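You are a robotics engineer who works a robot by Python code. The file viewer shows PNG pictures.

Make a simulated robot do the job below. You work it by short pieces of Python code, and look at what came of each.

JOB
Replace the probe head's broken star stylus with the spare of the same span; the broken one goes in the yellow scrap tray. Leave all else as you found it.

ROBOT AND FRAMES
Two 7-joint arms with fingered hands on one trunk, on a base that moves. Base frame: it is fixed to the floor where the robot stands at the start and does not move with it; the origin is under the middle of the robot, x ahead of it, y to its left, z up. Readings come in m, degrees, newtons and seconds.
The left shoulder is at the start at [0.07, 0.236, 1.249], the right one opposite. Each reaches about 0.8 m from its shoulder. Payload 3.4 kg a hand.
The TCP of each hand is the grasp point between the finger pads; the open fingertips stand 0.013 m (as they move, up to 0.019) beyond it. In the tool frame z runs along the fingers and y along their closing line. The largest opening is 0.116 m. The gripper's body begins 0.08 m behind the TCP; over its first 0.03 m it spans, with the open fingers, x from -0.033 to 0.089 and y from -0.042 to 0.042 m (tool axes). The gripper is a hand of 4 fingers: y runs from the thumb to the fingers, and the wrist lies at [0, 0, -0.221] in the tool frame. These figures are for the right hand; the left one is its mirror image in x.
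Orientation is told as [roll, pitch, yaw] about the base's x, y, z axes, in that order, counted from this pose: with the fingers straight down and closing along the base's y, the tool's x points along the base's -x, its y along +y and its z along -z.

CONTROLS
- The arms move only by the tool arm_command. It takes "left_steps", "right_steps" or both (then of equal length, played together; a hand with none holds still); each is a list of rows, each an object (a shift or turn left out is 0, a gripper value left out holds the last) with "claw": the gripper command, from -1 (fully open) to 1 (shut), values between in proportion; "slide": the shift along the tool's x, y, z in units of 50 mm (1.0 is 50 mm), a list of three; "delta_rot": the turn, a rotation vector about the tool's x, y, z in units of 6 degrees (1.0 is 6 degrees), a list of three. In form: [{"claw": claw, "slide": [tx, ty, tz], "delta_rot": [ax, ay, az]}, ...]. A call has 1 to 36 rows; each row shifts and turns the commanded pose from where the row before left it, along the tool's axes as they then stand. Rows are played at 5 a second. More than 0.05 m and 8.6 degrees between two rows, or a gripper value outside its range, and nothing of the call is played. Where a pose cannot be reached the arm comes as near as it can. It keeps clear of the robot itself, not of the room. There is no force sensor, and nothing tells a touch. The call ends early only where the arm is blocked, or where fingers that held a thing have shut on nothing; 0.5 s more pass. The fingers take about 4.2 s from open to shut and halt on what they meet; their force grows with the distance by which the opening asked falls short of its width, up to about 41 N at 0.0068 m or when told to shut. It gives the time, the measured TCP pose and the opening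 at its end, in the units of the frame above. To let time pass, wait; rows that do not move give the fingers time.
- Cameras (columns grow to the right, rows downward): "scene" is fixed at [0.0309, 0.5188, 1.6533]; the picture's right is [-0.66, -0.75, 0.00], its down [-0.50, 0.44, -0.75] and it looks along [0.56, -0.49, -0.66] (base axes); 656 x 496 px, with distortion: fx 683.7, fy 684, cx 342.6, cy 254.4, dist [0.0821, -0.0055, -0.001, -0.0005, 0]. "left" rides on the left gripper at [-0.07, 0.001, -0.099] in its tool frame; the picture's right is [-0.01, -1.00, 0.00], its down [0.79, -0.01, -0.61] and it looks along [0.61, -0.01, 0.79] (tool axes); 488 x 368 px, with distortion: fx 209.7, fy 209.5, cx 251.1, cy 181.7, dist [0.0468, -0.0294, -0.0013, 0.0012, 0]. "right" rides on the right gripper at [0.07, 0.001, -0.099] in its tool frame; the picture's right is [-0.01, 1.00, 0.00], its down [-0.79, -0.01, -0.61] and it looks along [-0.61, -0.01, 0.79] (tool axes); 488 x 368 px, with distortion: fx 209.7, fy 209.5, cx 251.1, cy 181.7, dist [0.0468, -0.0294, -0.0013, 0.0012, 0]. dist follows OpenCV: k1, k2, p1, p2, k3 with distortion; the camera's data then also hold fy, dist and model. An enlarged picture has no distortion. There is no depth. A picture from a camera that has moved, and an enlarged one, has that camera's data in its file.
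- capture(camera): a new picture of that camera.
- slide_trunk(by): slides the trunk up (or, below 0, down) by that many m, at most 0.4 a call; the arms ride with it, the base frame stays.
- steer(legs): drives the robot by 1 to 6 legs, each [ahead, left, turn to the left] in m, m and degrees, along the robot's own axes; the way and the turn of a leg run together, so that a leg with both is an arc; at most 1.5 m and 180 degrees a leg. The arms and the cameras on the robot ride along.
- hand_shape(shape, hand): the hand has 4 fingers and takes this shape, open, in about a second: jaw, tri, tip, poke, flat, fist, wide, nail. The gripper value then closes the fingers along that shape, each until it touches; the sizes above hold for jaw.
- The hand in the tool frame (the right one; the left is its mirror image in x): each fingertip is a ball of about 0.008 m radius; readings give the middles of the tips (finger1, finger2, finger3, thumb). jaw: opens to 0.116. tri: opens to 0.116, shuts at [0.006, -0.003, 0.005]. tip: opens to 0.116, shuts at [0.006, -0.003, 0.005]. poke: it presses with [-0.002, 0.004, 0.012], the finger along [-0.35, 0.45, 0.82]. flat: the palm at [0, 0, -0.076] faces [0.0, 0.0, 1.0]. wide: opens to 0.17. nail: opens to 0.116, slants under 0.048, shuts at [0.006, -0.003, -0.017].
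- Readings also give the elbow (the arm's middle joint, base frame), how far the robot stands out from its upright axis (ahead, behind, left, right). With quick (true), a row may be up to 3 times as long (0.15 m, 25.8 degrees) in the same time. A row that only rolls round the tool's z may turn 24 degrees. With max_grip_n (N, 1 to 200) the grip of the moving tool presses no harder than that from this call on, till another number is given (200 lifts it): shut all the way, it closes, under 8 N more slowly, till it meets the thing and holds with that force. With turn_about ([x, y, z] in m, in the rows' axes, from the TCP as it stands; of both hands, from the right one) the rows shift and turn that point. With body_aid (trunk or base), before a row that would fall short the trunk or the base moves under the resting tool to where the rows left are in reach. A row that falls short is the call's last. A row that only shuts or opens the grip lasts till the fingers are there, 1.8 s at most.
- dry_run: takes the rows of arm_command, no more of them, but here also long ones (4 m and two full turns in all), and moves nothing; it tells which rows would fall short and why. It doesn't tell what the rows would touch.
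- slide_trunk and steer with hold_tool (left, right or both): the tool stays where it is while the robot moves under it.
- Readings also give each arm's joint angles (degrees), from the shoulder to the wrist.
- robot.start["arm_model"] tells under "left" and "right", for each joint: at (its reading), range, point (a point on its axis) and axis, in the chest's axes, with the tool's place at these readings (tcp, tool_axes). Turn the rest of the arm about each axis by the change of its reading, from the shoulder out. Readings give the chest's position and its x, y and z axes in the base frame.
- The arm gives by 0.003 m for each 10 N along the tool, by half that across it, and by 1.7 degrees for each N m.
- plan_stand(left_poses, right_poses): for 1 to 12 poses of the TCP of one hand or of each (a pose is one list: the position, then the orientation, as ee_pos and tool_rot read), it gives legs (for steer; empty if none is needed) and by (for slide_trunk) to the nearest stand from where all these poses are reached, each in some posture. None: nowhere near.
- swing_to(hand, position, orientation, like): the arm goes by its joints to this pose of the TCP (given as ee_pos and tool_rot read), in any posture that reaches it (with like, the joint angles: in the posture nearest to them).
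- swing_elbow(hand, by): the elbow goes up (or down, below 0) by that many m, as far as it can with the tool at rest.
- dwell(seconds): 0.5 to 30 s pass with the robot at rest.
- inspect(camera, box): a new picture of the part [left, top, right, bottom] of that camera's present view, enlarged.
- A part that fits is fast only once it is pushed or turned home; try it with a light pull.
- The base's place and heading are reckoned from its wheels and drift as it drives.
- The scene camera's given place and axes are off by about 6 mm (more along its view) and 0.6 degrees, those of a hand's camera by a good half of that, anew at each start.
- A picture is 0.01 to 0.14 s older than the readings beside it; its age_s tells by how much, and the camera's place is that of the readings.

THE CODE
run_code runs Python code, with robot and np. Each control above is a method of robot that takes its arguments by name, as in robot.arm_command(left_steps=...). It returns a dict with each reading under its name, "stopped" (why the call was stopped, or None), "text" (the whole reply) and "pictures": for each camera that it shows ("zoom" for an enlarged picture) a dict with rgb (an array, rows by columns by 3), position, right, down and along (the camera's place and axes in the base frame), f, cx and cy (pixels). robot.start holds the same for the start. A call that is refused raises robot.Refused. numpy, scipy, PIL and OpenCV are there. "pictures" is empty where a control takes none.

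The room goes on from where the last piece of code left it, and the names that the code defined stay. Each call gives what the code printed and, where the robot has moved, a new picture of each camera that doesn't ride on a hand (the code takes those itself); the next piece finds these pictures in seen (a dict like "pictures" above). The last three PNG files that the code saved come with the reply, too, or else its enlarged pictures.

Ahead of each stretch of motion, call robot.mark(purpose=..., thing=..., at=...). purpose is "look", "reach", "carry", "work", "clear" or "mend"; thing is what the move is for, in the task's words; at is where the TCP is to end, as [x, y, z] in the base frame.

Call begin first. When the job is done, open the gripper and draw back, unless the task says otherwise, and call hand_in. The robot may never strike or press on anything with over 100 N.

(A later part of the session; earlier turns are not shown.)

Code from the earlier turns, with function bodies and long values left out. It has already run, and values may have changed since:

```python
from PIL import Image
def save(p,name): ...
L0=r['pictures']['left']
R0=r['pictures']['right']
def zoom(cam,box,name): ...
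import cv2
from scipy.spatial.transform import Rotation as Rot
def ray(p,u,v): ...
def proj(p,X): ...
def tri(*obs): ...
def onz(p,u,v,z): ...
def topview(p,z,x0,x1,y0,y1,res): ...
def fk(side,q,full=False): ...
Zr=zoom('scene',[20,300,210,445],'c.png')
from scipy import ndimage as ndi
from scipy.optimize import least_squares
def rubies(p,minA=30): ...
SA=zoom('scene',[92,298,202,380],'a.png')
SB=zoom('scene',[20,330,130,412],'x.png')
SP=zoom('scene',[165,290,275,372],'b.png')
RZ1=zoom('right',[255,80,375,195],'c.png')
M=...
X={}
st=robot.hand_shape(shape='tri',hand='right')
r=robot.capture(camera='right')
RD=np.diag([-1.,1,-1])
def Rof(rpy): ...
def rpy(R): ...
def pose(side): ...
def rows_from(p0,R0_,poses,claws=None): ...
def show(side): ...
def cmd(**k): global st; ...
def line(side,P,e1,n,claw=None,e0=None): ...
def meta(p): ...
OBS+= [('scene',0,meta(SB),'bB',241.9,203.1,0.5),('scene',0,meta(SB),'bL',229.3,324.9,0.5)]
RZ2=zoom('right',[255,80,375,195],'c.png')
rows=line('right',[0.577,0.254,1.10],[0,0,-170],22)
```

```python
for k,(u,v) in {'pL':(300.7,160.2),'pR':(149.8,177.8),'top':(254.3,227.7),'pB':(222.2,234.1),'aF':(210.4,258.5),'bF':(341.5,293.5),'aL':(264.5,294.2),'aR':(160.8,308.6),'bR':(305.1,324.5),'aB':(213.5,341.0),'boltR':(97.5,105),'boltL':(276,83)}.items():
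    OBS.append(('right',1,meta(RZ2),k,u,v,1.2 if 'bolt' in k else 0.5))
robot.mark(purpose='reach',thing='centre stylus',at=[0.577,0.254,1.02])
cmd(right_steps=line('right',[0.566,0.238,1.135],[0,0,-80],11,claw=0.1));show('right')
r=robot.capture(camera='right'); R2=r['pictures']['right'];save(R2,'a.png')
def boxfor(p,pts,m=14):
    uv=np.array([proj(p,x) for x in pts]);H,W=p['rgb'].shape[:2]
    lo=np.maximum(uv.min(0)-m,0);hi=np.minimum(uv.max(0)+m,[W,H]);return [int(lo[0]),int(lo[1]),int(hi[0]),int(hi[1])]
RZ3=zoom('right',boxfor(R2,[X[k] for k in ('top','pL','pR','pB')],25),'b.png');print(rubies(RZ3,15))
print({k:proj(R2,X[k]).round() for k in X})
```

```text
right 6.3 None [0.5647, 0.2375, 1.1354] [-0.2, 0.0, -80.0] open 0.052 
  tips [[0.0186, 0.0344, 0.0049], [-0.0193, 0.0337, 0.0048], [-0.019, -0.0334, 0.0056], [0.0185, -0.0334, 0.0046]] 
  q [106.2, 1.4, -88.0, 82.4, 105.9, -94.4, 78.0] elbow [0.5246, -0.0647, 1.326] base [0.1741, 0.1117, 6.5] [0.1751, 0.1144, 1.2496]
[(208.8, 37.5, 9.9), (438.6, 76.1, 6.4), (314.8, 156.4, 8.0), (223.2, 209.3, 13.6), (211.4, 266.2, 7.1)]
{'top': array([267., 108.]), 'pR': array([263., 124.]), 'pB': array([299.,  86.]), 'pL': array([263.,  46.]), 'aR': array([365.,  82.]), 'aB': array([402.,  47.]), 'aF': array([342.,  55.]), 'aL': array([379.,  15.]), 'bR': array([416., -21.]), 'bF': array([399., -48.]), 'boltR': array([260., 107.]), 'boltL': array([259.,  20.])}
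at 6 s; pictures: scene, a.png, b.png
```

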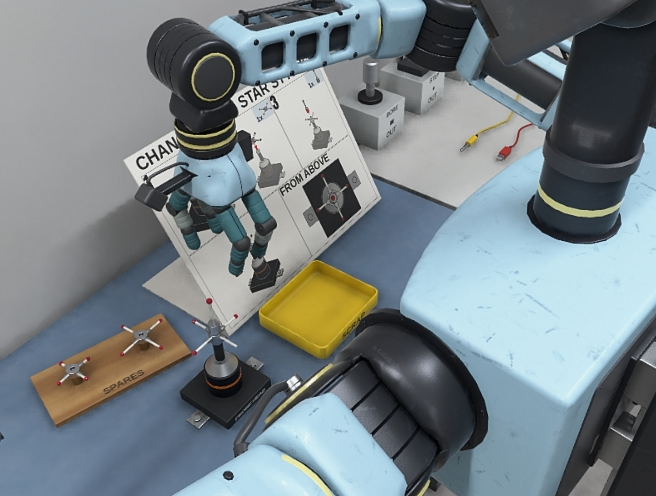

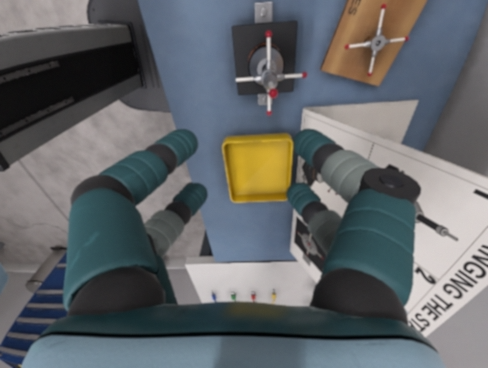

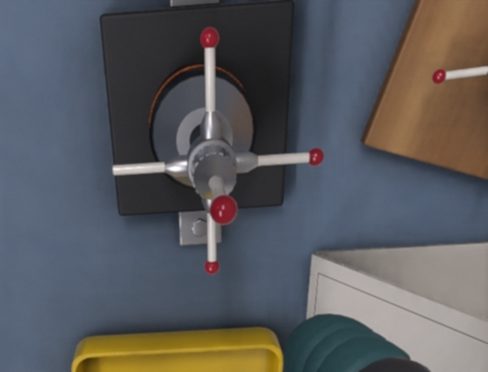

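```python
for k,(u,v) in {'pL':(208.8,37.5),'aF':(438.6,76.1),'pB':(314.8,156.4),'top':(223.2,209.3),'pR':(211.4,266.2)}.items(): OBS.append(('right',2,meta(RZ3),k,u,v,0.5))
RZ4=zoom('right',[320,0,435,87],'a.png');rb=rubies(RZ4,15);print(rb)
def starpts(c,yaw,r,pre):
    return {pre+n:np.array(c)+r*np.array([np.cos(np.radians(yaw+a)),np.sin(np.radians(yaw+a)),0]) for n,a in zip('BLFR',(0,90,180,270))}
def corr(p,d,e=None):
    C=np.array([p['right'],p['down'],p['along']],float).T
    U,_,Vt=np.linalg.svd(C);C=U@Vt
    q=dict(p);pos=np.array(p['position'],float)+C@d[:3];C2=C@Rot.from_rotvec(np.radians(d[3:])).as_matrix()
    if e is not None:
        pos=pos+e[:3];C2=Rot.from_rotvec(np.radians(e[3:])).as_matrix()@C2
    q['position']=pos;q['right'],q['down'],q['along']=C2.T;return q
def bundle(verbose=True):
    global CAL,LM,PAR,PE
    ids=sorted({(o[0],o[1]) for o in OBS if o[0]!='scene'})
    x0=np.r_[np.zeros(18),[0.58,0.255,1.0,14,0.0365],[0,0,0.058],[0.71,0.3,0.915,14],[0.72,0.395,0.915,14,0.024],[0.586,0.2,0.89,0.564,0.307],np.zeros(6*len(ids))]
    def unpack(x):
        cal={'scene':x[:6],'right':x[6:12],'left':x[12:18]}
        lm=starpts(x[18:21],x[21],x[22],'p');lm['pc']=x[18:21];lm['top']=x[18:21]+x[23:26]
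        lm.update(starpts(x[26:29],x[29],x[22],'a'));lm['ac']=x[26:29]
        lm.update(starpts(x[30:33],x[33],x[34],'b'));lm['bc']=x[30:33]
        lm['boltR']=x[35:38];lm['boltL']=np.r_[x[38:40],x[37]]
        return cal,lm,{k:x[40+6*i:46+6*i] for i,k in enumerate(ids)}
    def res(x):
        cal,lm,pe=unpack(x);r=[]
        for cam,i,p,k,u,v,s in OBS:
            r+=list((proj(corr(p,cal[cam],pe.get((cam,i))),lm[k])-[u,v])/s)
        r+=list(x[:3]/0.012)+list(x[3:6]/0.8)
        for a in (6,12): r+=list(x[a:a+3]/0.003)+list(x[a+3:a+6]/0.35)
        r+=list(x[23:25]/0.0003)+[(x[28]-x[32])/0.0002]
        r+=list(((lm['boltR']+lm['boltL'])[:2]/2-lm['top'][:2])/0.0005)
        for e in pe.values(): r+=list(e[:3]/0.0004)+list(e[3:]/0.06)
        return np.array(r)
    f=least_squares(res,x0,x_scale='jac');CAL,LM,PE=unpack(f.x);PAR=f.x
    sd=np.sqrt(np.diag(np.linalg.inv(f.jac.T@f.jac)))
    if verbose:
        print('chi2',round(2*f.cost,1),'dof',len(f.fun)-len(x0),'max',np.abs(f.fun).max().round(2))
        for i,k in enumerate(CAL): print(k,CAL[k],sd[6*i:6*i+6])
        print('star',f.x[18:23],sd[18:23],'top',LM['top']);print('A',f.x[26:30],sd[26:30],'B',f.x[30:35],'bolts',LM['boltR'],LM['boltL'],np.degrees(np.arctan2(*(LM['boltL']-LM['boltR'])[[1,0]]))-90)
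def addobs(cam,i,p,keys=None,tol=25,minA=15):
    q=corr(p,CAL[cam]);out=[]
    for u,v,r_ in rubies(p,minA):
        d={k:np.linalg.norm(proj(q,LM[k])-[u,v]) for k in LM if (k in keys if keys else k[-1] in 'BLFRp' and 'bolt' not in k and k!='pF')}
        k=min(d,key=d.get)
        if d[k]<tol: OBS.append((cam,i,meta(p),k,u,v,0.6));out.append((k,u,v,r_,round(float(d[k]),1)))
    print(out)
bundle();addobs('right',2,RZ4);bundle()
```

```text
[(265.4, 34.3, 10.8), (359.6, 170.1, 10.0), (113.2, 202.7, 9.7), (208.6, 315.7, 8.8)]
chi2 9.5 dof 45 max 1.1
scene [-0.0031  0.0028 -0.0022 -0.6716 -0.385   0.1969] [0.0038 0.0034 0.0077 0.1338 0.2367 0.2203]
right [ 0.0033 -0.0011 -0.0009 -0.0329 -0.0851 -0.2088] [0.0009 0.0022 0.0024 0.0999 0.195  0.2475]
left [-0.  0.  0.  0. -0. -0.] [0.003 0.003 0.003 0.35  0.35  0.35 ]
star [ 0.5835  0.2633  0.9837 13.3028  0.0379] [0.0007 0.001  0.0043 0.3159 0.0004] top [0.5835 0.2633 1.0448]
A [ 0.7241  0.3112  0.8942 16.1647] [0.0018 0.0016 0.0052 0.3251] B [ 0.7309  0.4106  0.8943 16.2032  0.025 ] bolts [0.5968 0.2079 0.8666] [0.5708 0.3187 0.8666] 13.226518835010182
[('aL', 265.4, 34.3, 10.8, 1.4), ('aB', 359.6, 170.1, 10.0, 2.5), ('aF', 113.2, 202.7, 9.7, 1.1), ('aR', 208.6, 315.7, 8.8, 1.8)]
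chi2 14.8 dof 53 max 1.17
scene [-0.0025  0.0029 -0.0012 -0.6422 -0.4366  0.1534] [0.0037 0.0033 0.0075 0.1153 0.2328 0.2144]
right [ 0.0035 -0.0011 -0.0009 -0.059  -0.1222 -0.2206] [0.0009 0.0022 0.0024 0.0897 0.1924 0.2451]
left [-0. -0. -0.  0. -0. -0.] [0.003 0.003 0.003 0.35  0.35  0.35 ]
star [ 0.5834  0.2632  0.9842 13.3434  0.0379] [0.0007 0.0009 0.0042 0.315  0.0004] top [0.5835 0.2633 1.0452]
A [ 0.7241  0.3111  0.8947 16.2904] [0.0017 0.0016 0.0049 0.3108] B [ 0.7307  0.4104  0.8947 16.2791  0.025 ] bolts [0.5968 0.2079 0.8673] [0.5707 0.3185 0.8673] 13.282830780008794
at 6 s; pictures: a.png
```

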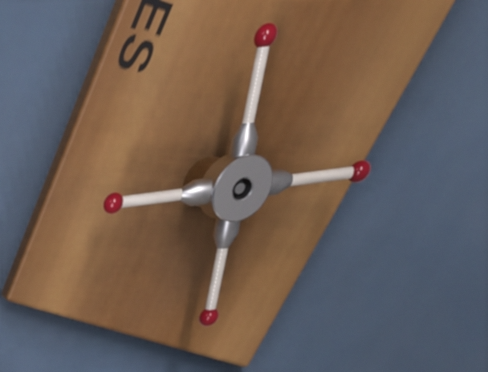

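```python
cmd(right_steps=line('right',[0.582,0.263,1.068],[0,0,-158],10,claw=0.48));show('right')
r=robot.capture(camera='right'); R3=r['pictures']['right'];save(R3,'a.png')
RZ5=zoom('right',boxfor(corr(R3,CAL['right']),[LM[k] for k in ('top','pL','pR','pB','pF')],12),'b.png');addobs('right',3,RZ5);bundle()
zoom('scene',[140,200,290,370],'c.png');
```

```text
right 9.6 None [0.5803, 0.2636, 1.0691] [-0.2, 0.3, -157.7] open 0.0306 
  tips [[0.0185, 0.023, 0.004], [-0.0189, 0.0225, 0.0038], [-0.0191, -0.0231, 0.0036], [0.019, -0.0225, 0.0048]] 
  q [104.1, -4.0, -98.0, 76.5, 105.6, -84.3, 152.8] elbow [0.5251, -0.0397, 1.314] base [0.1741, 0.1117, 6.5] [0.1752, 0.1147, 1.2495]
[('pB', 272.2, 49.0, 13.5, 5.6), ('pL', 102.5, 186.8, 11.2, 5.2), ('pR', 391.8, 229.0, 10.0, 3.8), ('top', 244.4, 327.2, 19.6, 6.4)]
chi2 18.3 dof 61 max 1.0
scene [-0.0001  0.003  -0.0009 -0.6355 -0.5722  0.0546] [0.0032 0.0029 0.005  0.1127 0.2153 0.1974]
right [ 0.0027 -0.0013 -0.0011 -0.0636 -0.007  -0.3187] [0.0007 0.0019 0.0024 0.0859 0.1745 0.2232]
left [-0.  0.  0. -0. -0.  0.] [0.003 0.003 0.003 0.35  0.35  0.35 ]
star [ 0.5828  0.2631  0.9842 13.5354  0.0379] [0.0004 0.0004 0.0033 0.2857 0.0002] top [0.5828 0.2631 1.0453]
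A [ 0.7233  0.3114  0.8948 16.4543] [0.0011 0.001  0.0037 0.2866] B [ 0.7296  0.4107  0.8948 16.4418  0.025 ] bolts [0.5963 0.2079 0.8675] [0.5699 0.3184 0.8675] 13.445807041551333
at 10 s; pictures: scene, a.png, b.png, c.png
```

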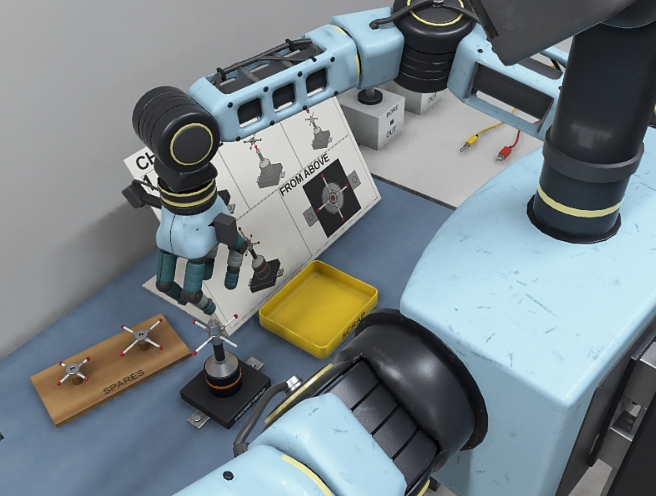

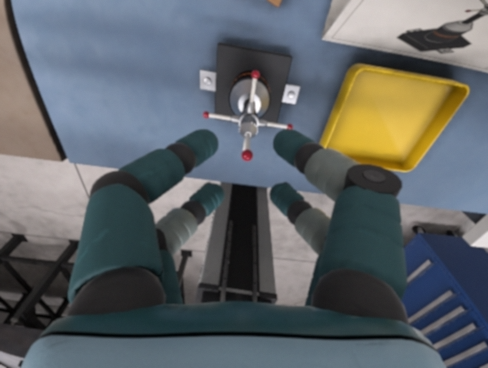

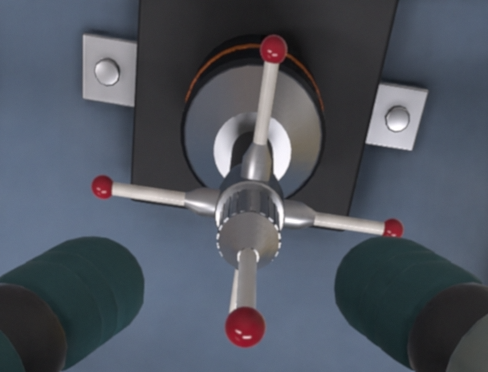

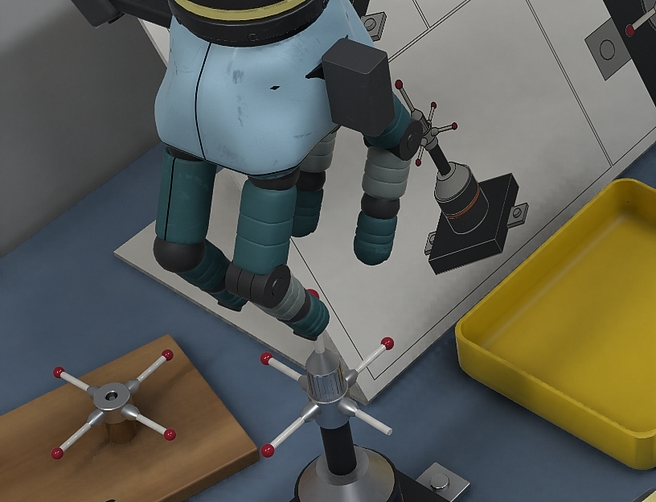

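```python
print(st['right_shape'])
def overlay(p,circles,name,crop=None,s=3,pts=()):
    im=cv2.resize(np.asarray(p['rgb']).astype(np.uint8),None,fx=s,fy=s,interpolation=cv2.INTER_CUBIC)
    cols=[(0,255,0),(255,255,0),(0,255,255),(255,0,255),(255,128,0)]
    for j,(c,r_) in enumerate(circles):
        for a in np.radians(np.arange(0,360,8)):
            u,v=(proj(p,np.array(c)+r_*np.array([np.cos(a),np.sin(a),0]))+0.5)*s-0.5
            cv2.circle(im,(int(round(u)),int(round(v))),1,cols[j%5],-1)
    for x in pts:
        u,v=(proj(p,x)+0.5)*s-0.5;cv2.drawMarker(im,(int(round(u)),int(round(v))),(0,255,0),cv2.MARKER_CROSS,10,1)
    if crop: im=im[crop[1]*s:crop[3]*s,crop[0]*s:crop[2]*s]
    Image.fromarray(im).save(name)
pc=LM['pc'];ez=np.array([0,0,1.])
C=[(pc+ez*0.006,0.009),(pc+ez*0.0205,0.0075),(pc-ez*0.006,0.009),(pc-ez*0.014,0.008),(pc+ez*0.006,0.0075)]
overlay(corr(SP,CAL['scene']),C,'a.png',crop=[200,150,400,360],s=4)
overlay(corr(RZ5,CAL['right'],PE[('right',3)]),C,'b.png',crop=[170,130,330,290],s=5)
ac=LM['ac']
overlay(corr(SA,CAL['scene']),[(ac+ez*0.006,0.009),(ac+ez*0.006,0.003),(ac-ez*0.006,0.009),(ac-ez*0.022,0.007)],'c.png',crop=[200,160,400,350],s=4)
```

```text
tri
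at 10 s; pictures: a.png, b.png, c.png
```

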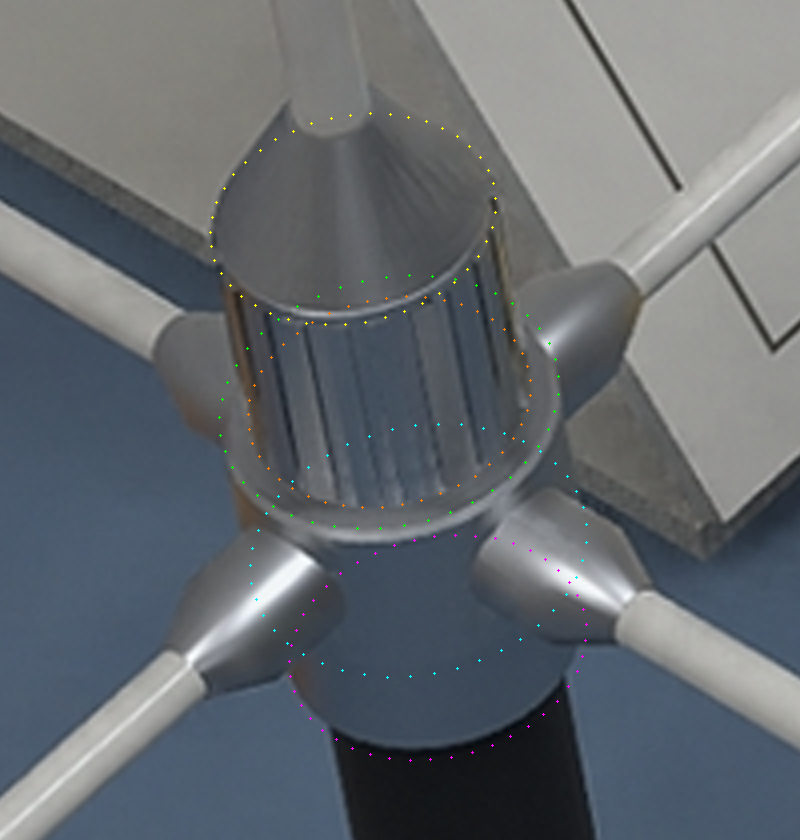

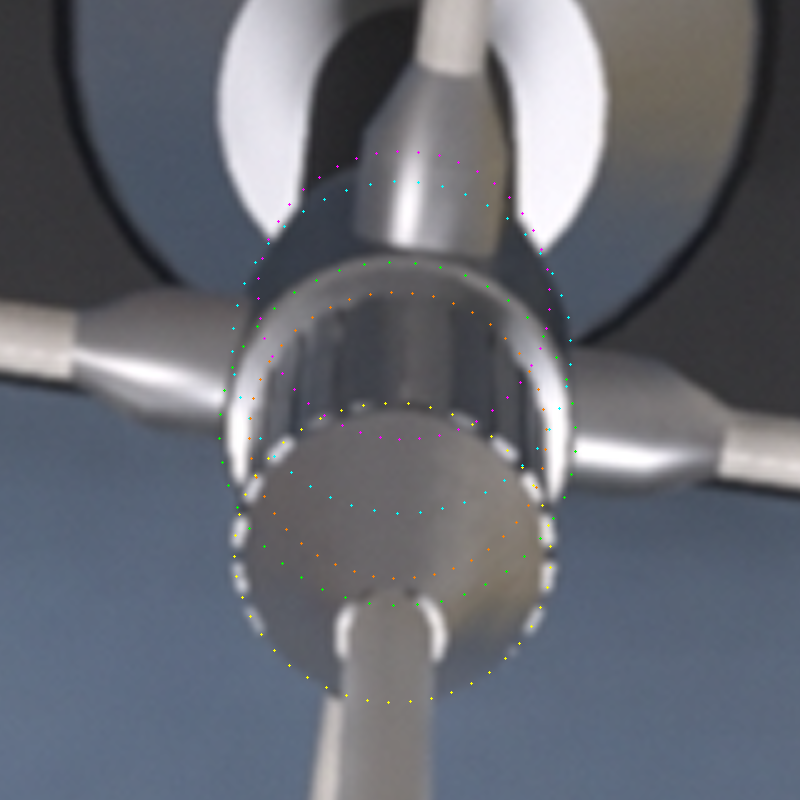

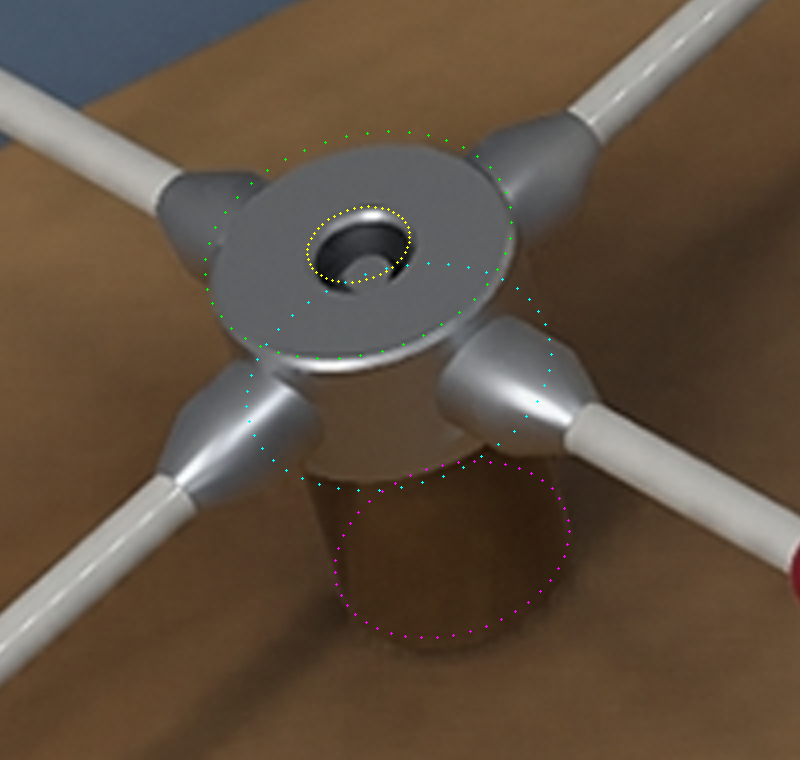

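```python
def tipsW(side):
    p,R=pose(side);return [p+R@np.array(t) for t in st[side+'_fingertips']]
def overlay_sph(p,sph,name,s=2,crop=None):
    im=cv2.resize(np.asarray(p['rgb']).astype(np.uint8),None,fx=s,fy=s,interpolation=cv2.INTER_CUBIC)
    im=(255*(im/255.)**0.7).astype(np.uint8)
    for c,r_ in sph:
        d=c-p['position'];D=np.linalg.norm(d);d/=D;a=np.cross(d,[0.3,0.2,1]);a/=np.linalg.norm(a);b=np.cross(d,a)
        rr=r_*D/np.sqrt(D*D-r_*r_)
        for t in np.radians(np.arange(0,360,6)):
            u,v=(proj(p,c+rr*(a*np.cos(t)+b*np.sin(t)))+0.5)*s-0.5;cv2.circle(im,(int(round(u)),int(round(v))),1,(255,255,0),-1)
    if crop: im=im[crop[1]*s:crop[3]*s,crop[0]*s:crop[2]*s]
    Image.fromarray(im).save(name)
F1=robot.inspect(camera='right',box=[165,115,325,235])['pictures']['zoom']
overlay_sph(corr(F1,CAL['right']),[(t,0.008) for t in tipsW('right')],'a.png')
F2=robot.inspect(camera='scene',box=[150,250,260,335])['pictures']['zoom']
overlay_sph(corr(F2,CAL['scene']),[(t,0.008) for t in tipsW('right')],'b.png')
p,R=pose('right');print(R.T@(F1['position']-p),R.T@(corr(F1,CAL['right'])['position']-p))
```

```text
[ 0.0718  0.0023 -0.0991] [ 0.0735  0.005  -0.0992]
at 10 s; pictures: a.png, b.png
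```

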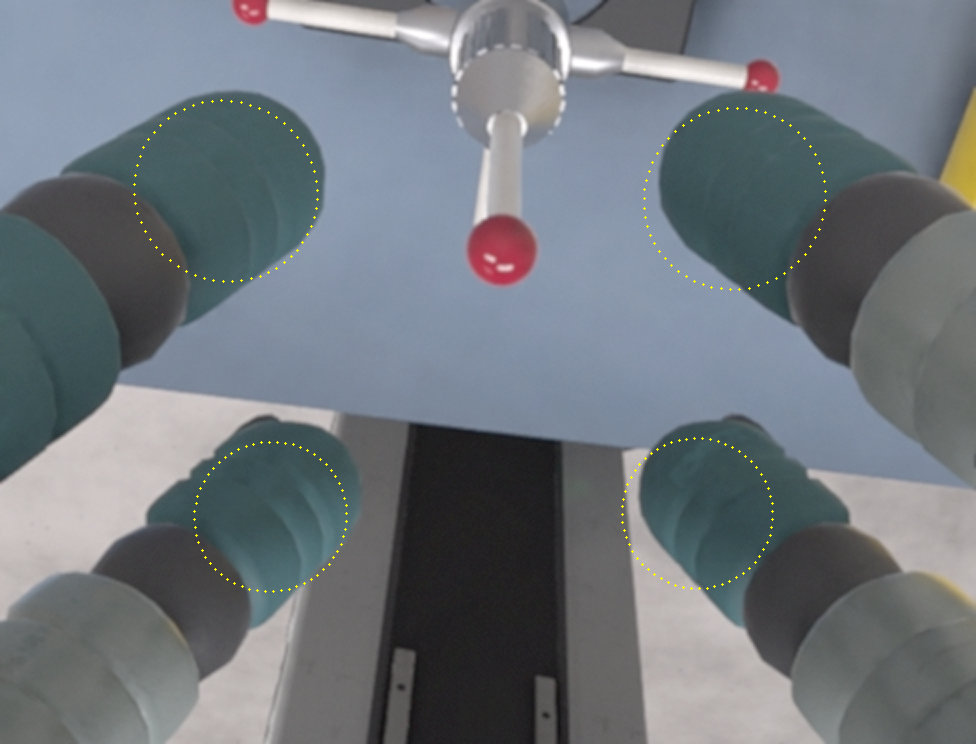

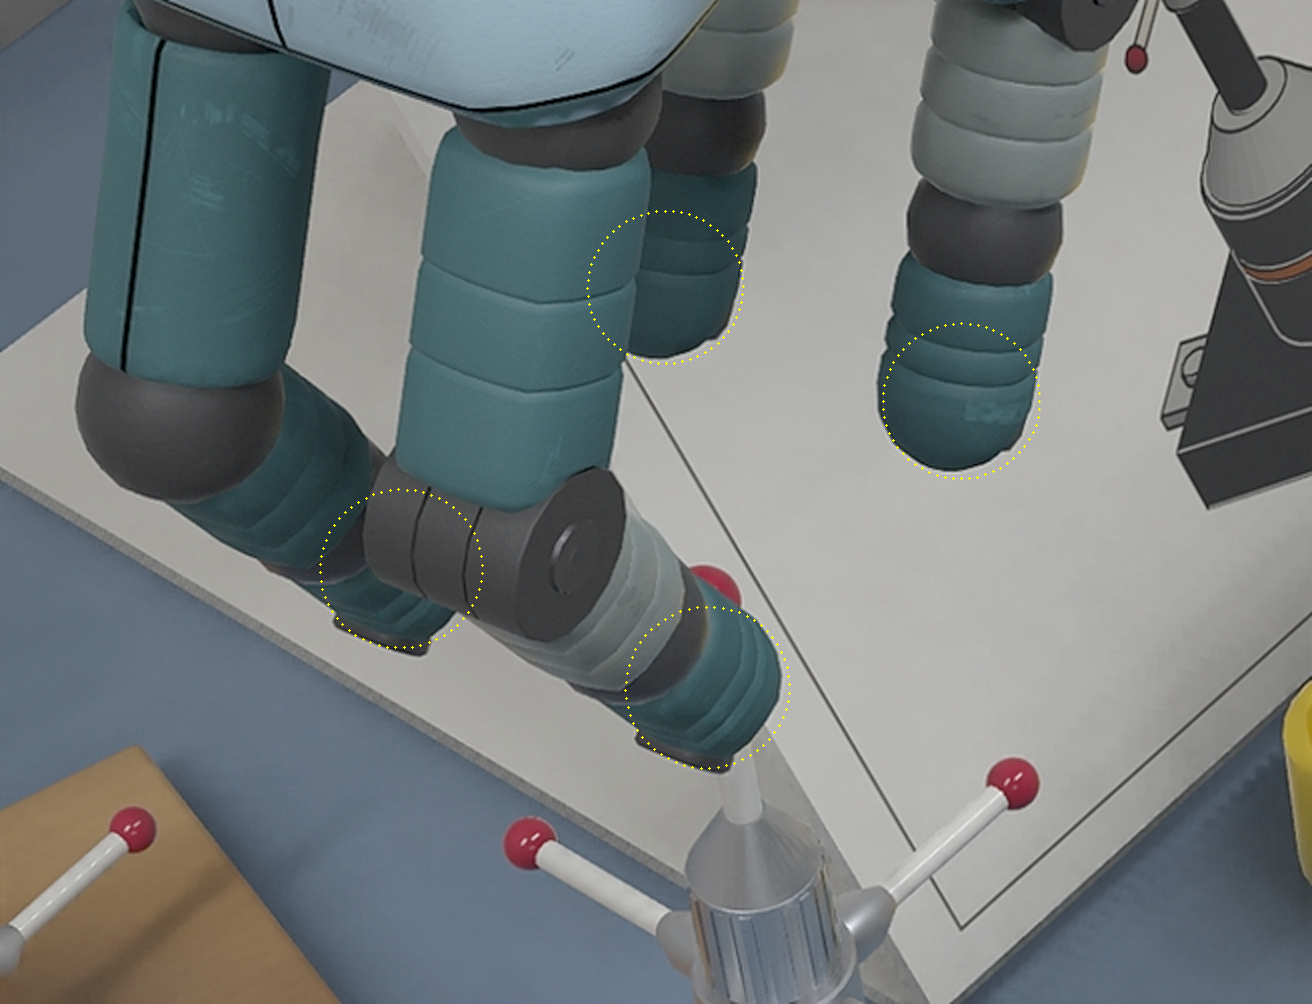

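```python
VP={('right',1):([0.5181,0.1595,1.2125],[-0.1,0.1,6.1]),('right',2):([0.5647,0.2375,1.1354],[-0.2,0,-80]),('right',3):(st['right_ee_pos'],st['right_tool_rot'])}
NOMP={'right':np.array([0.07,0.001,-0.099]),'left':np.array([-0.07,0.001,-0.099])}
As=[]
for pic,(P,e) in [(R0,(robot.start['right_ee_pos'],robot.start['right_tool_rot'])),(RZ1,([0.5169,0.1582,1.2123],[-0.1,0.1,6.1])),(RZ2,VP['right',1]),(RZ3,VP['right',2]),(RZ5,VP['right',3])]:
    R=Rof(e);A=R.T@np.array([pic['right'],pic['down'],pic['along']]).T;As.append(A);print(R.T@(pic['position']-P),Rot.from_matrix(A).as_euler('xyz',degrees=True))
NOMA={'right':Rot.from_matrix(np.array(As)).mean().as_matrix()}
NOMA['left']=np.diag([-1.,-1,1])@NOMA['right']
print(Rof(robot.start['left_tool_rot']).T@np.array([L0['right'],L0['down'],L0['along']]).T-NOMA['left'])
def toolpic(side,p):
    q=dict(p);q['position']=NOMP[side].copy();q['right'],q['down'],q['along']=NOMA[side].T;return q
def fuse(side,p,P=None,e=None):
    if P is None: P,e=st[side+'_ee_pos'],st[side+'_tool_rot']
    R=Rof(e);q=dict(p);q['position']=(np.array(p['position'])+np.array(P)+R@NOMP[side])/2
    C=Rot.from_matrix(np.array([np.array([p['right'],p['down'],p['along']]).T,R@NOMA[side]])).mean().as_matrix()
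    q['right'],q['down'],q['along']=C.T;return q
OBS=[(c,i,(fuse(c,p,*VP[c,i]) if c!='scene' else p),k,u,v,s) for c,i,p,k,u,v,s in OBS]
FIX=[]  # cam, picture, known point, u, v, sigma
for t,(u,v) in [((0.019,-0.0228,0.0042),(234,183)),((0.019,0.0228,0.0042),(751,182)),((-0.019,-0.0228,0.0042),(285,496)),((-0.019,0.0228,0.0042),(714,496))]:
    FIX.append(('right',meta(toolpic('right',F1)),np.array(t),(u-0.5)/2,(v-0.5)/2,2.0))
def bundle(verbose=True):
    global CAL,LM,PAR,PE
    ids=sorted({(o[0],o[1]) for o in OBS if o[0]!='scene'})
    x0=np.r_[PAR[:40],np.zeros(6*len(ids))]
    def unpack(x):
        cal={'scene':x[:6],'right':x[6:12],'left':x[12:18]}
        lm=starpts(x[18:21],x[21],x[22],'p');lm['pc']=x[18:21];lm['top']=x[18:21]+x[23:26]
        lm.update(starpts(x[26:29],x[29],x[22],'a'));lm['ac']=x[26:29]
        lm.update(starpts(x[30:33],x[33],x[34],'b'));lm['bc']=x[30:33]
        lm['boltR']=x[35:38];lm['boltL']=np.r_[x[38:40],x[37]]
        return cal,lm,{k:x[40+6*i:46+6*i] for i,k in enumerate(ids)}
    def res(x):
        cal,lm,pe=unpack(x);r=[]
        for cam,i,p,k,u,v,s in OBS: r+=list((proj(corr(p,cal[cam],pe.get((cam,i))),lm[k])-[u,v])/s)
        for cam,p,Xk,u,v,s in FIX: r+=list((proj(corr(p,cal[cam]),Xk)-[u,v])/s)
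        r+=list(x[:3]/0.012)+list(x[3:6]/0.8)
        for a in (6,12): r+=list(x[a:a+3]/0.003)+list(x[a+3:a+6]/0.35)
        r+=list(x[23:25]/0.0003)+[(x[28]-x[32])/0.0002]
        r+=list(((lm['boltR']+lm['boltL'])[:2]/2-lm['top'][:2])/0.0005)
        for e in pe.values(): r+=list(e[:3]/0.0005)+list(e[3:]/0.06)
        return np.array(r)
    f=least_squares(res,x0,x_scale='jac');CAL,LM,PE=unpack(f.x);PAR=f.x
    sd=np.sqrt(np.diag(np.linalg.inv(f.jac.T@f.jac)))
    if verbose:
        print('chi2',round(2*f.cost,1),'dof',len(f.fun)-len(x0),'max',np.abs(f.fun).max().round(2))
        for i,k in enumerate(CAL): print(k,CAL[k],sd[6*i:6*i+6])
        print('star',f.x[18:23],sd[18:23],'top',LM['top']);print('A',f.x[26:30],sd[26:30],'B',f.x[30:35],'bolts',LM['boltR'],LM['boltL'],np.degrees(np.arctan2(*(LM['boltL']-LM['boltR'])[[1,0]]))-90)
bundle();print(PE)
```

```text
[ 0.0687 -0.0007 -0.0987] [-37.2968   0.0155  90.5515]
[ 0.07    0.0003 -0.0986] [-37.3133   0.0496  90.4004]
[ 0.0696  0.0002 -0.0991] [-37.2973  -0.0011  90.4354]
[ 0.0704  0.002  -0.099 ] [-37.3349   0.0412  90.3515]
[ 0.0718  0.0023 -0.0991] [-37.4155   0.0147  90.5528]
[[-0.0202  0.0003 -0.0004]
 [-0.     -0.0159 -0.0125]
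 [-0.0003  0.0004  0.0003]]
chi2 23.8 dof 69 max 1.04
scene [ 0.0002  0.0032 -0.0024 -0.624  -0.5723  0.0691] [0.0026 0.0018 0.0037 0.1115 0.174  0.162 ]
right [ 0.0025 -0.0013 -0.002  -0.0626  0.0071 -0.3227] [0.0004 0.0003 0.0007 0.0834 0.1405 0.1793]
left [ 0. -0.  0. -0.  0.  0.] [0.003 0.003 0.003 0.35  0.35  0.35 ]
star [ 0.5822  0.2635  0.9848 13.5392  0.0379] [0.0004 0.0004 0.001  0.2309 0.0002] top [0.5822 0.2635 1.0459]
A [ 0.7228  0.3118  0.8953 16.4368] [0.0009 0.0008 0.0015 0.2324] B [ 0.7291  0.4112  0.8954 16.4309  0.025 ] bolts [0.5957 0.2082 0.868 ] [0.5693 0.3188 0.868 ] 13.437002249545273
{('right', 1): array([-0.0002,  0.0002, -0.0001,  0.0024,  0.0195,  0.0294]), ('right', 2): array([ 0.0001, -0.0002,  0.0001, -0.0068,  0.0171,  0.0085]), ('right', 3): array([ 0.0001, -0.0001,  0.    , -0.0191,  0.0014, -0.024 ])}
at 10 s; pictures: none, as the robot has not moved
```

```python
NOMA['left']=np.diag([-1.,1,1])@NOMA['right']@np.diag([-1.,1,1])
print(np.abs(Rof(robot.start['left_tool_rot']).T@np.array([L0['right'],L0['down'],L0['along']]).T-NOMA['left']).max())
pc=LM['pc'].copy();GR=np.array([0.019,0,0.0045])
e=[0,0,-158];P=pc+ez*0.017-Rof(e)@GR
robot.mark(purpose='reach',thing='centre stylus',at=list(P))
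cmd(right_steps=line('right',P,e,6));show('right')
def pnp_tool(side,p,names,uvs,R_hint=None,pts=None):
    """pose of the TCP in the world from known points seen in a hand picture"""
    q=corr(toolpic(side,p),CAL[side]);p0,Rm=pose(side);W=[LM[k] for k in names] if pts is None else pts
    def res(x):
        R=Rot.from_rotvec(np.radians(x[3:])).as_matrix()@Rm
        return np.r_[np.concatenate([(proj(q,R.T@(w-x[:3]))-uv)/0.6 for w,uv in zip(W,uvs)]),x[3:]/0.07,(x[:3]-p0)/0.001]
    f=least_squares(res,np.r_[p0,0,0,0],x_scale='jac');return f.x[:3],Rot.from_rotvec(np.radians(f.x[3:])).as_matrix()@Rm,round(2*f.cost,1)
def locate(side,box,name,keys=('top','pL','pR','pB'),tol=25):
    Z=zoom(side,box,name);q=corr(fuse(side,Z),CAL[side]);ns=[];uv=[]
    for u,v,r_ in rubies(Z,15):
        d={k:np.linalg.norm(proj(q,LM[k])-[u,v]) for k in keys};k=min(d,key=d.get)
        exp=Z['f']*(0.004 if k=='top' else 0.003)/((LM[k]-q['position'])@q['along'])
        if d[k]<tol and abs(r_/exp-1)<0.25: ns.append(k);uv.append((u,v))
    P,R,c=pnp_tool(side,Z,ns,uv);print(ns,uv,'chi',c,'TCP',P,rpy(R));return Z,P,R
Z,P,R=locate('right',[150,15,350,215],'a.png');print('knurl in tool',R.T@(pc+ez*0.017-P))
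zoom('scene',[160,280,270,375],'b.png');
```

```text
0.004247371303306139
right 11.3 None [0.5671, 0.2546, 1.0069] [0.2, -0.3, -158.2] open 0.0306 
  tips [[0.0185, 0.023, 0.004], [-0.0189, 0.0225, 0.0038], [-0.0191, -0.0231, 0.0036], [0.019, -0.0225, 0.0048]] 
  q [99.7, -3.2, -103.5, 81.8, 101.9, -77.8, 157.1] elbow [0.5288, -0.0466, 1.2891] base [0.1741, 0.1117, 6.5] [0.1764, 0.1131, 1.2481]
['pB', 'pL', 'top'] [(246.4, 79.0), (112.4, 195.0), (222.2, 332.8)] chi 7.5 TCP [0.5654 0.2545 1.0081] [   0.2476   -0.2888 -158.2222]
knurl in tool [ 0.0189 -0.0021  0.0063]
at 11 s; pictures: scene, a.png, b.png
```

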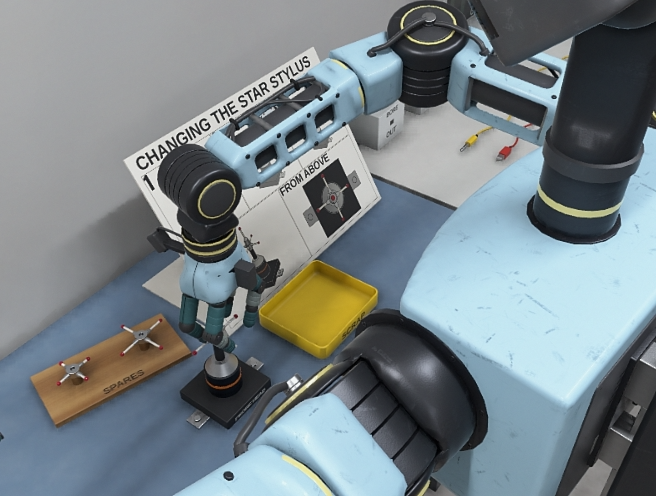

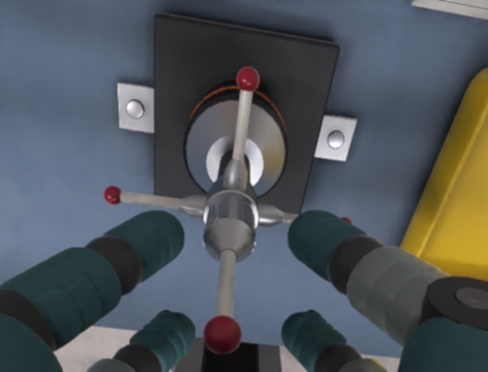

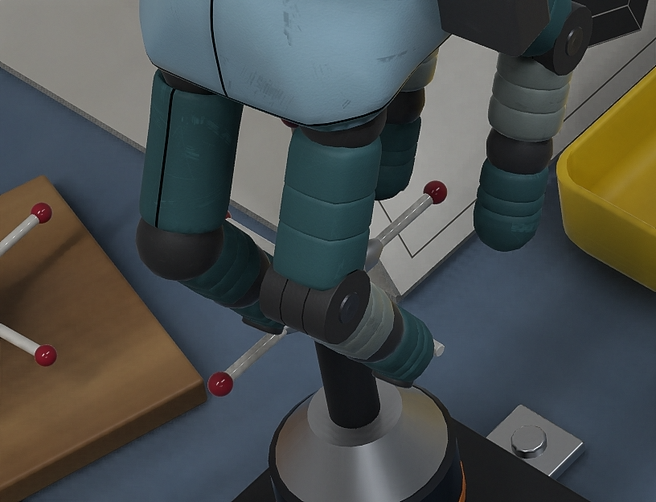

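```python
cmd(right_steps=[{'slide':[0,-0.0021/0.05,0.0018/0.05],'claw':0.58}]);show('right')
Z,P,R=locate('right',[150,15,350,215],'a.png');print('knurl in tool',R.T@(pc+ez*0.017-P))
```

```text
right 12.0 None [0.5647, 0.2568, 1.0039] [0.1, -0.4, -158.4] open 0.0207 
  tips [[0.0184, 0.017, 0.0037], [-0.0189, 0.0149, 0.0042], [-0.0192, -0.0148, 0.0044], [0.0192, -0.0176, 0.0035]] 
  q [99.5, -3.6, -103.6, 81.6, 101.7, -77.7, 157.2] elbow [0.5304, -0.042, 1.2859] base [0.1741, 0.1117, 6.5] [0.1765, 0.1128, 1.2481]
['pB', 'pL', 'pR', 'top'] [(252.4, 80.5), (115.4, 197.9), (349.7, 228.5), (228.8, 339.8)] chi 11.4 TCP [0.5647 0.2561 1.0058] [   0.1158   -0.3513 -158.4033]
knurl in tool [ 0.0189 -0.0005  0.004 ]
at 12 s; pictures: scene, a.png
```

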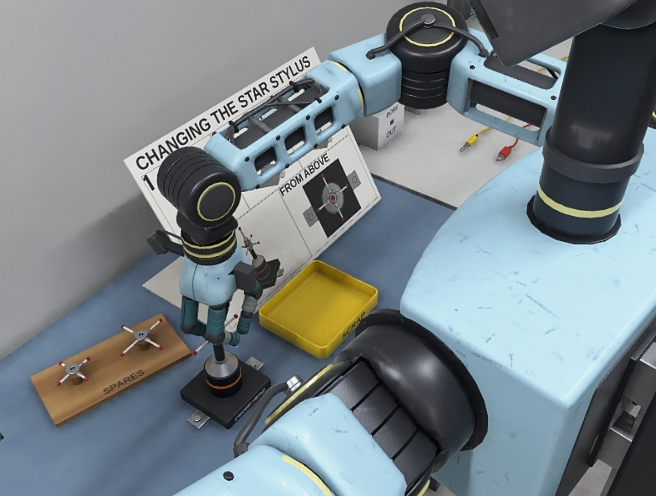

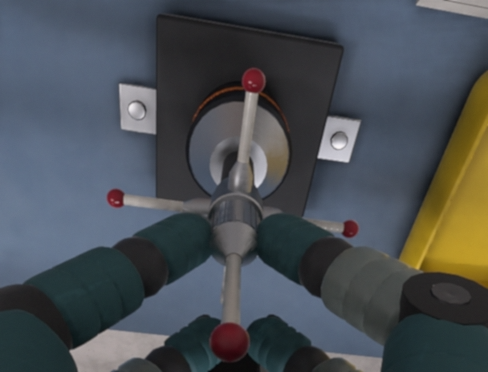

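```python
cmd(right_steps=[{'claw':1.0}],max_grip_n=30);show('right');print(st['text'][-300:])
Z,P,R=locate('right',[150,15,350,215],'a.png');print('knurl in tool',R.T@(pc+ez*0.017-P))
zoom('right',[190,105,310,225],'b.png');zoom('scene',[160,280,270,375],'c.png');
```

```text
right 13.5 None [0.5649, 0.2563, 1.0039] [0.2, -0.3, -158.2] open 0.0074 
  tips [[0.0194, 0.0122, 0.0039], [-0.0193, 0.0052, 0.0037], [-0.019, -0.0052, 0.004], [0.0178, -0.011, 0.003]] 
  q [99.4, -3.6, -103.6, 81.5, 101.7, -77.6, 157.1] elbow [0.5314, -0.0416, 1.2875] base [0.174, 0.1117, 6.5] [0.1764, 0.1136, 1.2481]
rn about the tool's z of: [30.0, -330.0]
trunk travel left (down, up): [-0.756, 0.184]
robot x, y, heading: [0.174, 0.1117, 6.5]
stands out: [0.501, 0.263, 0.558, 0.289]
chest position: [0.1764, 0.1136, 1.2481]
chest axes: [[0.9941, 0.1085, -0.0023], [-0.1085, 0.9941, -0.0023], [0.002, 0.0026, 1.0]]
['pB', 'pL', 'pR', 'top'] [(257.0, 80.1), (117.8, 196.4), (351.7, 229.8), (232.4, 340.6)] chi 13.5 TCP [0.5643 0.2567 1.0054] [   0.1596   -0.2652 -158.1234]
knurl in tool [0.0191 0.0003 0.0036]
at 14 s; pictures: scene, a.png, b.png, c.png
```

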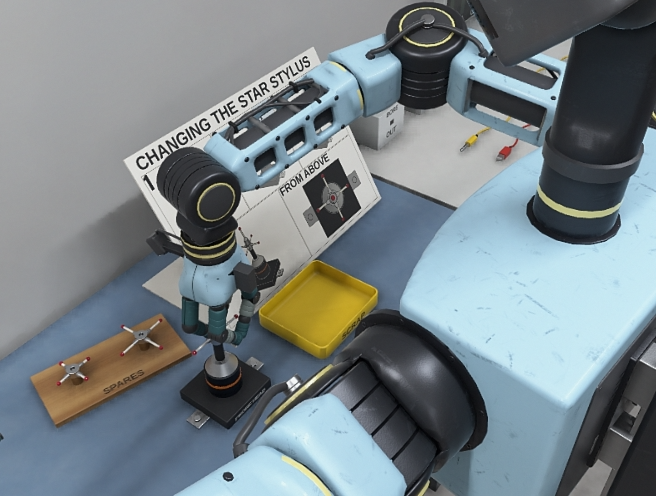

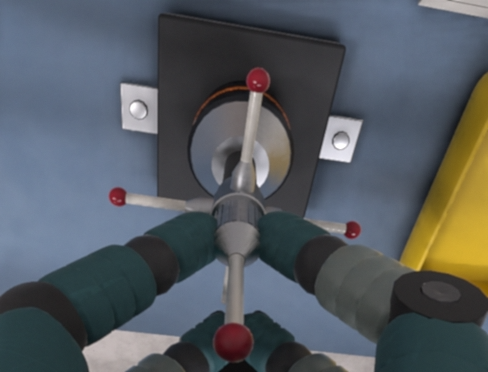

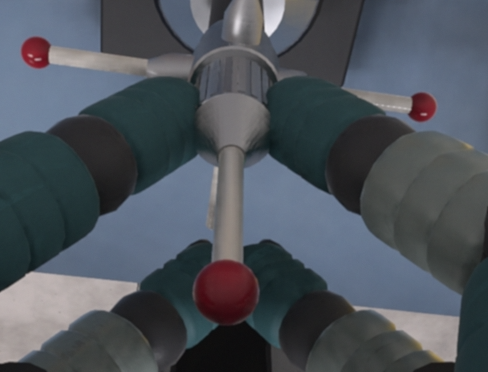

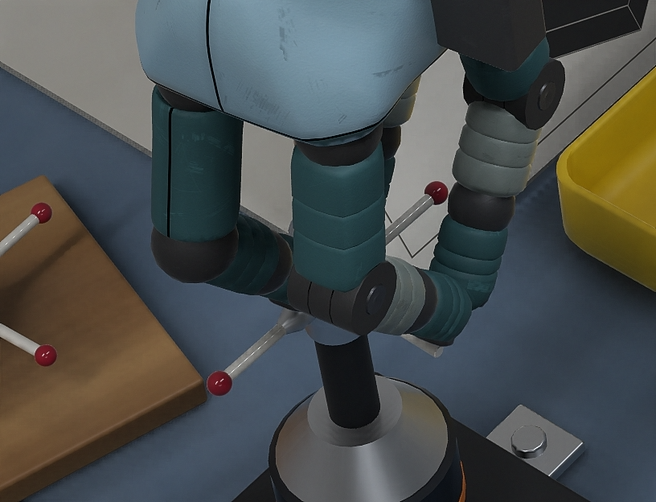

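```python
print(st['text'])
G1=robot.inspect(camera='right',box=[190,105,310,225])['pictures']['zoom'];q=corr(toolpic('right',G1),CAL['right'])
def onx(q,u,v,x):
    o,d=ray(q,u,v);return o+d*(x-o[0])/d[0]
print('f',G1['f'],'DIP',onx(q,372,166,0.019),onx(q,90,164,0.019),'tip',onx(q,292,122,0.019),onx(q,175,122,0.019))
q=corr(toolpic('right',Z),CAL['right']);print('disc',onx(q,441,290,0.030))
S2=robot.inspect(camera='scene',box=[160,280,270,375])['pictures']['zoom'];q=corr(S2,CAL['scene'])
def intool(q,P,R):
    q=dict(q);q['position']=R.T@(q['position']-P)
    for k in ('right','down','along'): q[k]=R.T@q[k]
    return q
qt=intool(q,P,R);print('disc2',onx(qt,375,301,-0.030),onx(qt,545,96,-0.030),'nail',onx(qt,443,345,-0.022),'DIP3',onx(qt,478,212,-0.019))
r=robot.capture(camera='left');save(r['pictures']['left'],'a.png');zoom('scene',[195,315,255,360],'b.png');
```

```text
t: 13.5
left_ee_pos: [0.4678, 0.5982, 1.1715]
left_tool_rot: [-0.1, 0.0, 6.1]
left_opening: 0.1159
left_shape: jaw
left_fingertips: [[-0.0197, 0.0659, 0.0048], [0.0189, 0.0656, 0.0049], [0.0185, -0.0657, 0.0049], [-0.019, -0.0657, 0.005]]
left_joint angles: [27.8, 115.3, -16.2, 110.5, -64.3, 94.4, -78.1]
left_elbow: [0.1652, 0.599, 1.3562]
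right_ee_pos: [0.5649, 0.2563, 1.0039]
right_tool_rot: [0.2, -0.3, -158.2]
right_opening: 0.0074
right_shape: tri
right_fingertips: [[0.0194, 0.0122, 0.0039], [-0.0193, 0.0052, 0.0037], [-0.019, -0.0052, 0.004], [0.0178, -0.011, 0.003]]
right_joint angles: [99.4, -3.6, -103.6, 81.5, 101.7, -77.6, 157.1]
right_elbow: [0.5314, -0.0416, 1.2875]
right joints allow a turn about the tool's z of: [30.0, -330.0]
trunk travel left (down, up): [-0.756, 0.184]
robot x, y, heading: [0.174, 0.1117, 6.5]
stands out: [0.501, 0.263, 0.558, 0.289]
chest position: [0.1764, 0.1136, 1.2481]
chest axes: [[0.9941, 0.1085, -0.0023], [-0.1085, 0.9941, -0.0023], [0.002, 0.0026, 1.0]]
f 653.1 DIP [ 0.019   0.0226 -0.0118] [ 0.019  -0.0217 -0.0111] tip [0.019  0.0108 0.003 ] [ 0.019  -0.0096  0.003 ]
disc [ 0.03    0.0395 -0.0387]
disc2 [-0.03   -0.0387 -0.0389] [-0.03    0.0313 -0.0395] nail [-0.022  -0.01    0.0106] DIP3 [-0.019   0.0139 -0.011 ]
at 14 s; pictures: a.png, b.png
```

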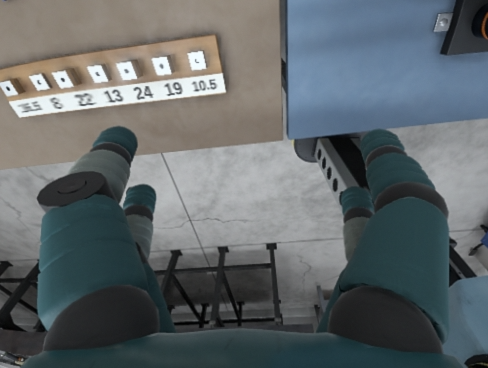

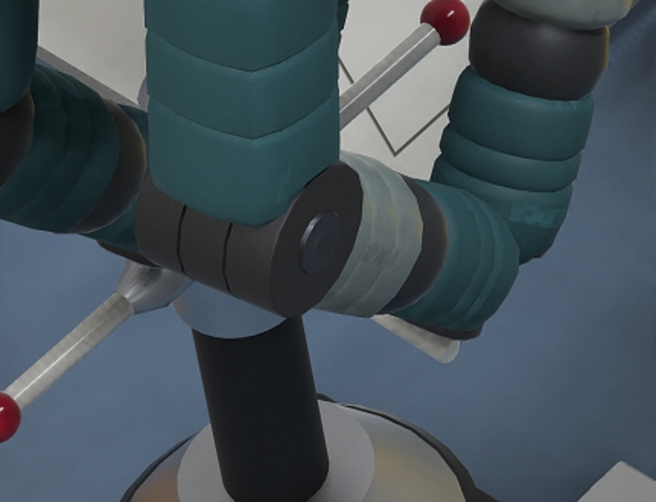

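```python
robot.mark(purpose='work',thing='centre stylus',at=[0.582,0.2635,1.008])
GR=np.array([0.019,0.0002,0.0036])
def spin(side,deg,step=8.4,pitch=0.0,about=None,extra=None,**k):
    n=int(np.ceil(abs(deg)/step));d=deg/n
    rows=[{'delta_rot':[0,0,-d/6]} for i in range(n)]
    if pitch: 
        for r_ in rows: r_['slide']=[0,0,-pitch*d/360/0.05]
    return cmd(**{side+'_steps':rows+(extra or [])},turn_about=[float(a) for a in (GR if about is None else about)],**k)
print(rubies(G1))
spin('right',100,pitch=0.001);show('right')
Z,P,R=locate('right',[150,15,350,215],'a.png');print('knurl in tool',R.T@(pc+ez*0.017-P))
G2=zoom('right',[190,105,310,225],'b.png');print(rubies(G2));S3=zoom('scene',[165,290,275,372],'c.png');print(rubies(S3))
```

```text
[(36.3, 52.1, 15.1), (421.3, 107.1, 13.6), (225.6, 290.5, 30.3)]
right 16.5 None [0.592, 0.2478, 1.003] [-0.2, -0.1, -58.3] open 0.0074 
  tips [[0.019, 0.0115, 0.0026], [-0.0193, 0.0052, 0.0037], [-0.019, -0.0052, 0.004], [0.0194, -0.0111, 0.003]] 
  q [95.1, -1.5, -100.1, 78.0, 97.2, -81.1, 52.9] elbow [0.5361, -0.05, 1.2725] base [0.1741, 0.1117, 6.5] [0.174, 0.1137, 1.2504]
['pL', 'top'] [(279.8, 84.8), (234.4, 341.7)] chi 19.7 TCP [0.5919 0.2465 1.0046] [ -0.1026  -0.0999 -58.3558]
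knurl in tool [0.0195 0.0006 0.0028]
[(413.5, 124.2, 7.9), (184.7, 227.2, 10.9), (227.5, 290.5, 29.2)]
[(255.6, 71.6, 13.7), (171.3, 193.9, 11.2), (175.8, 380.4, 13.7)]
at 17 s; pictures: scene, a.png, b.png, c.png
```

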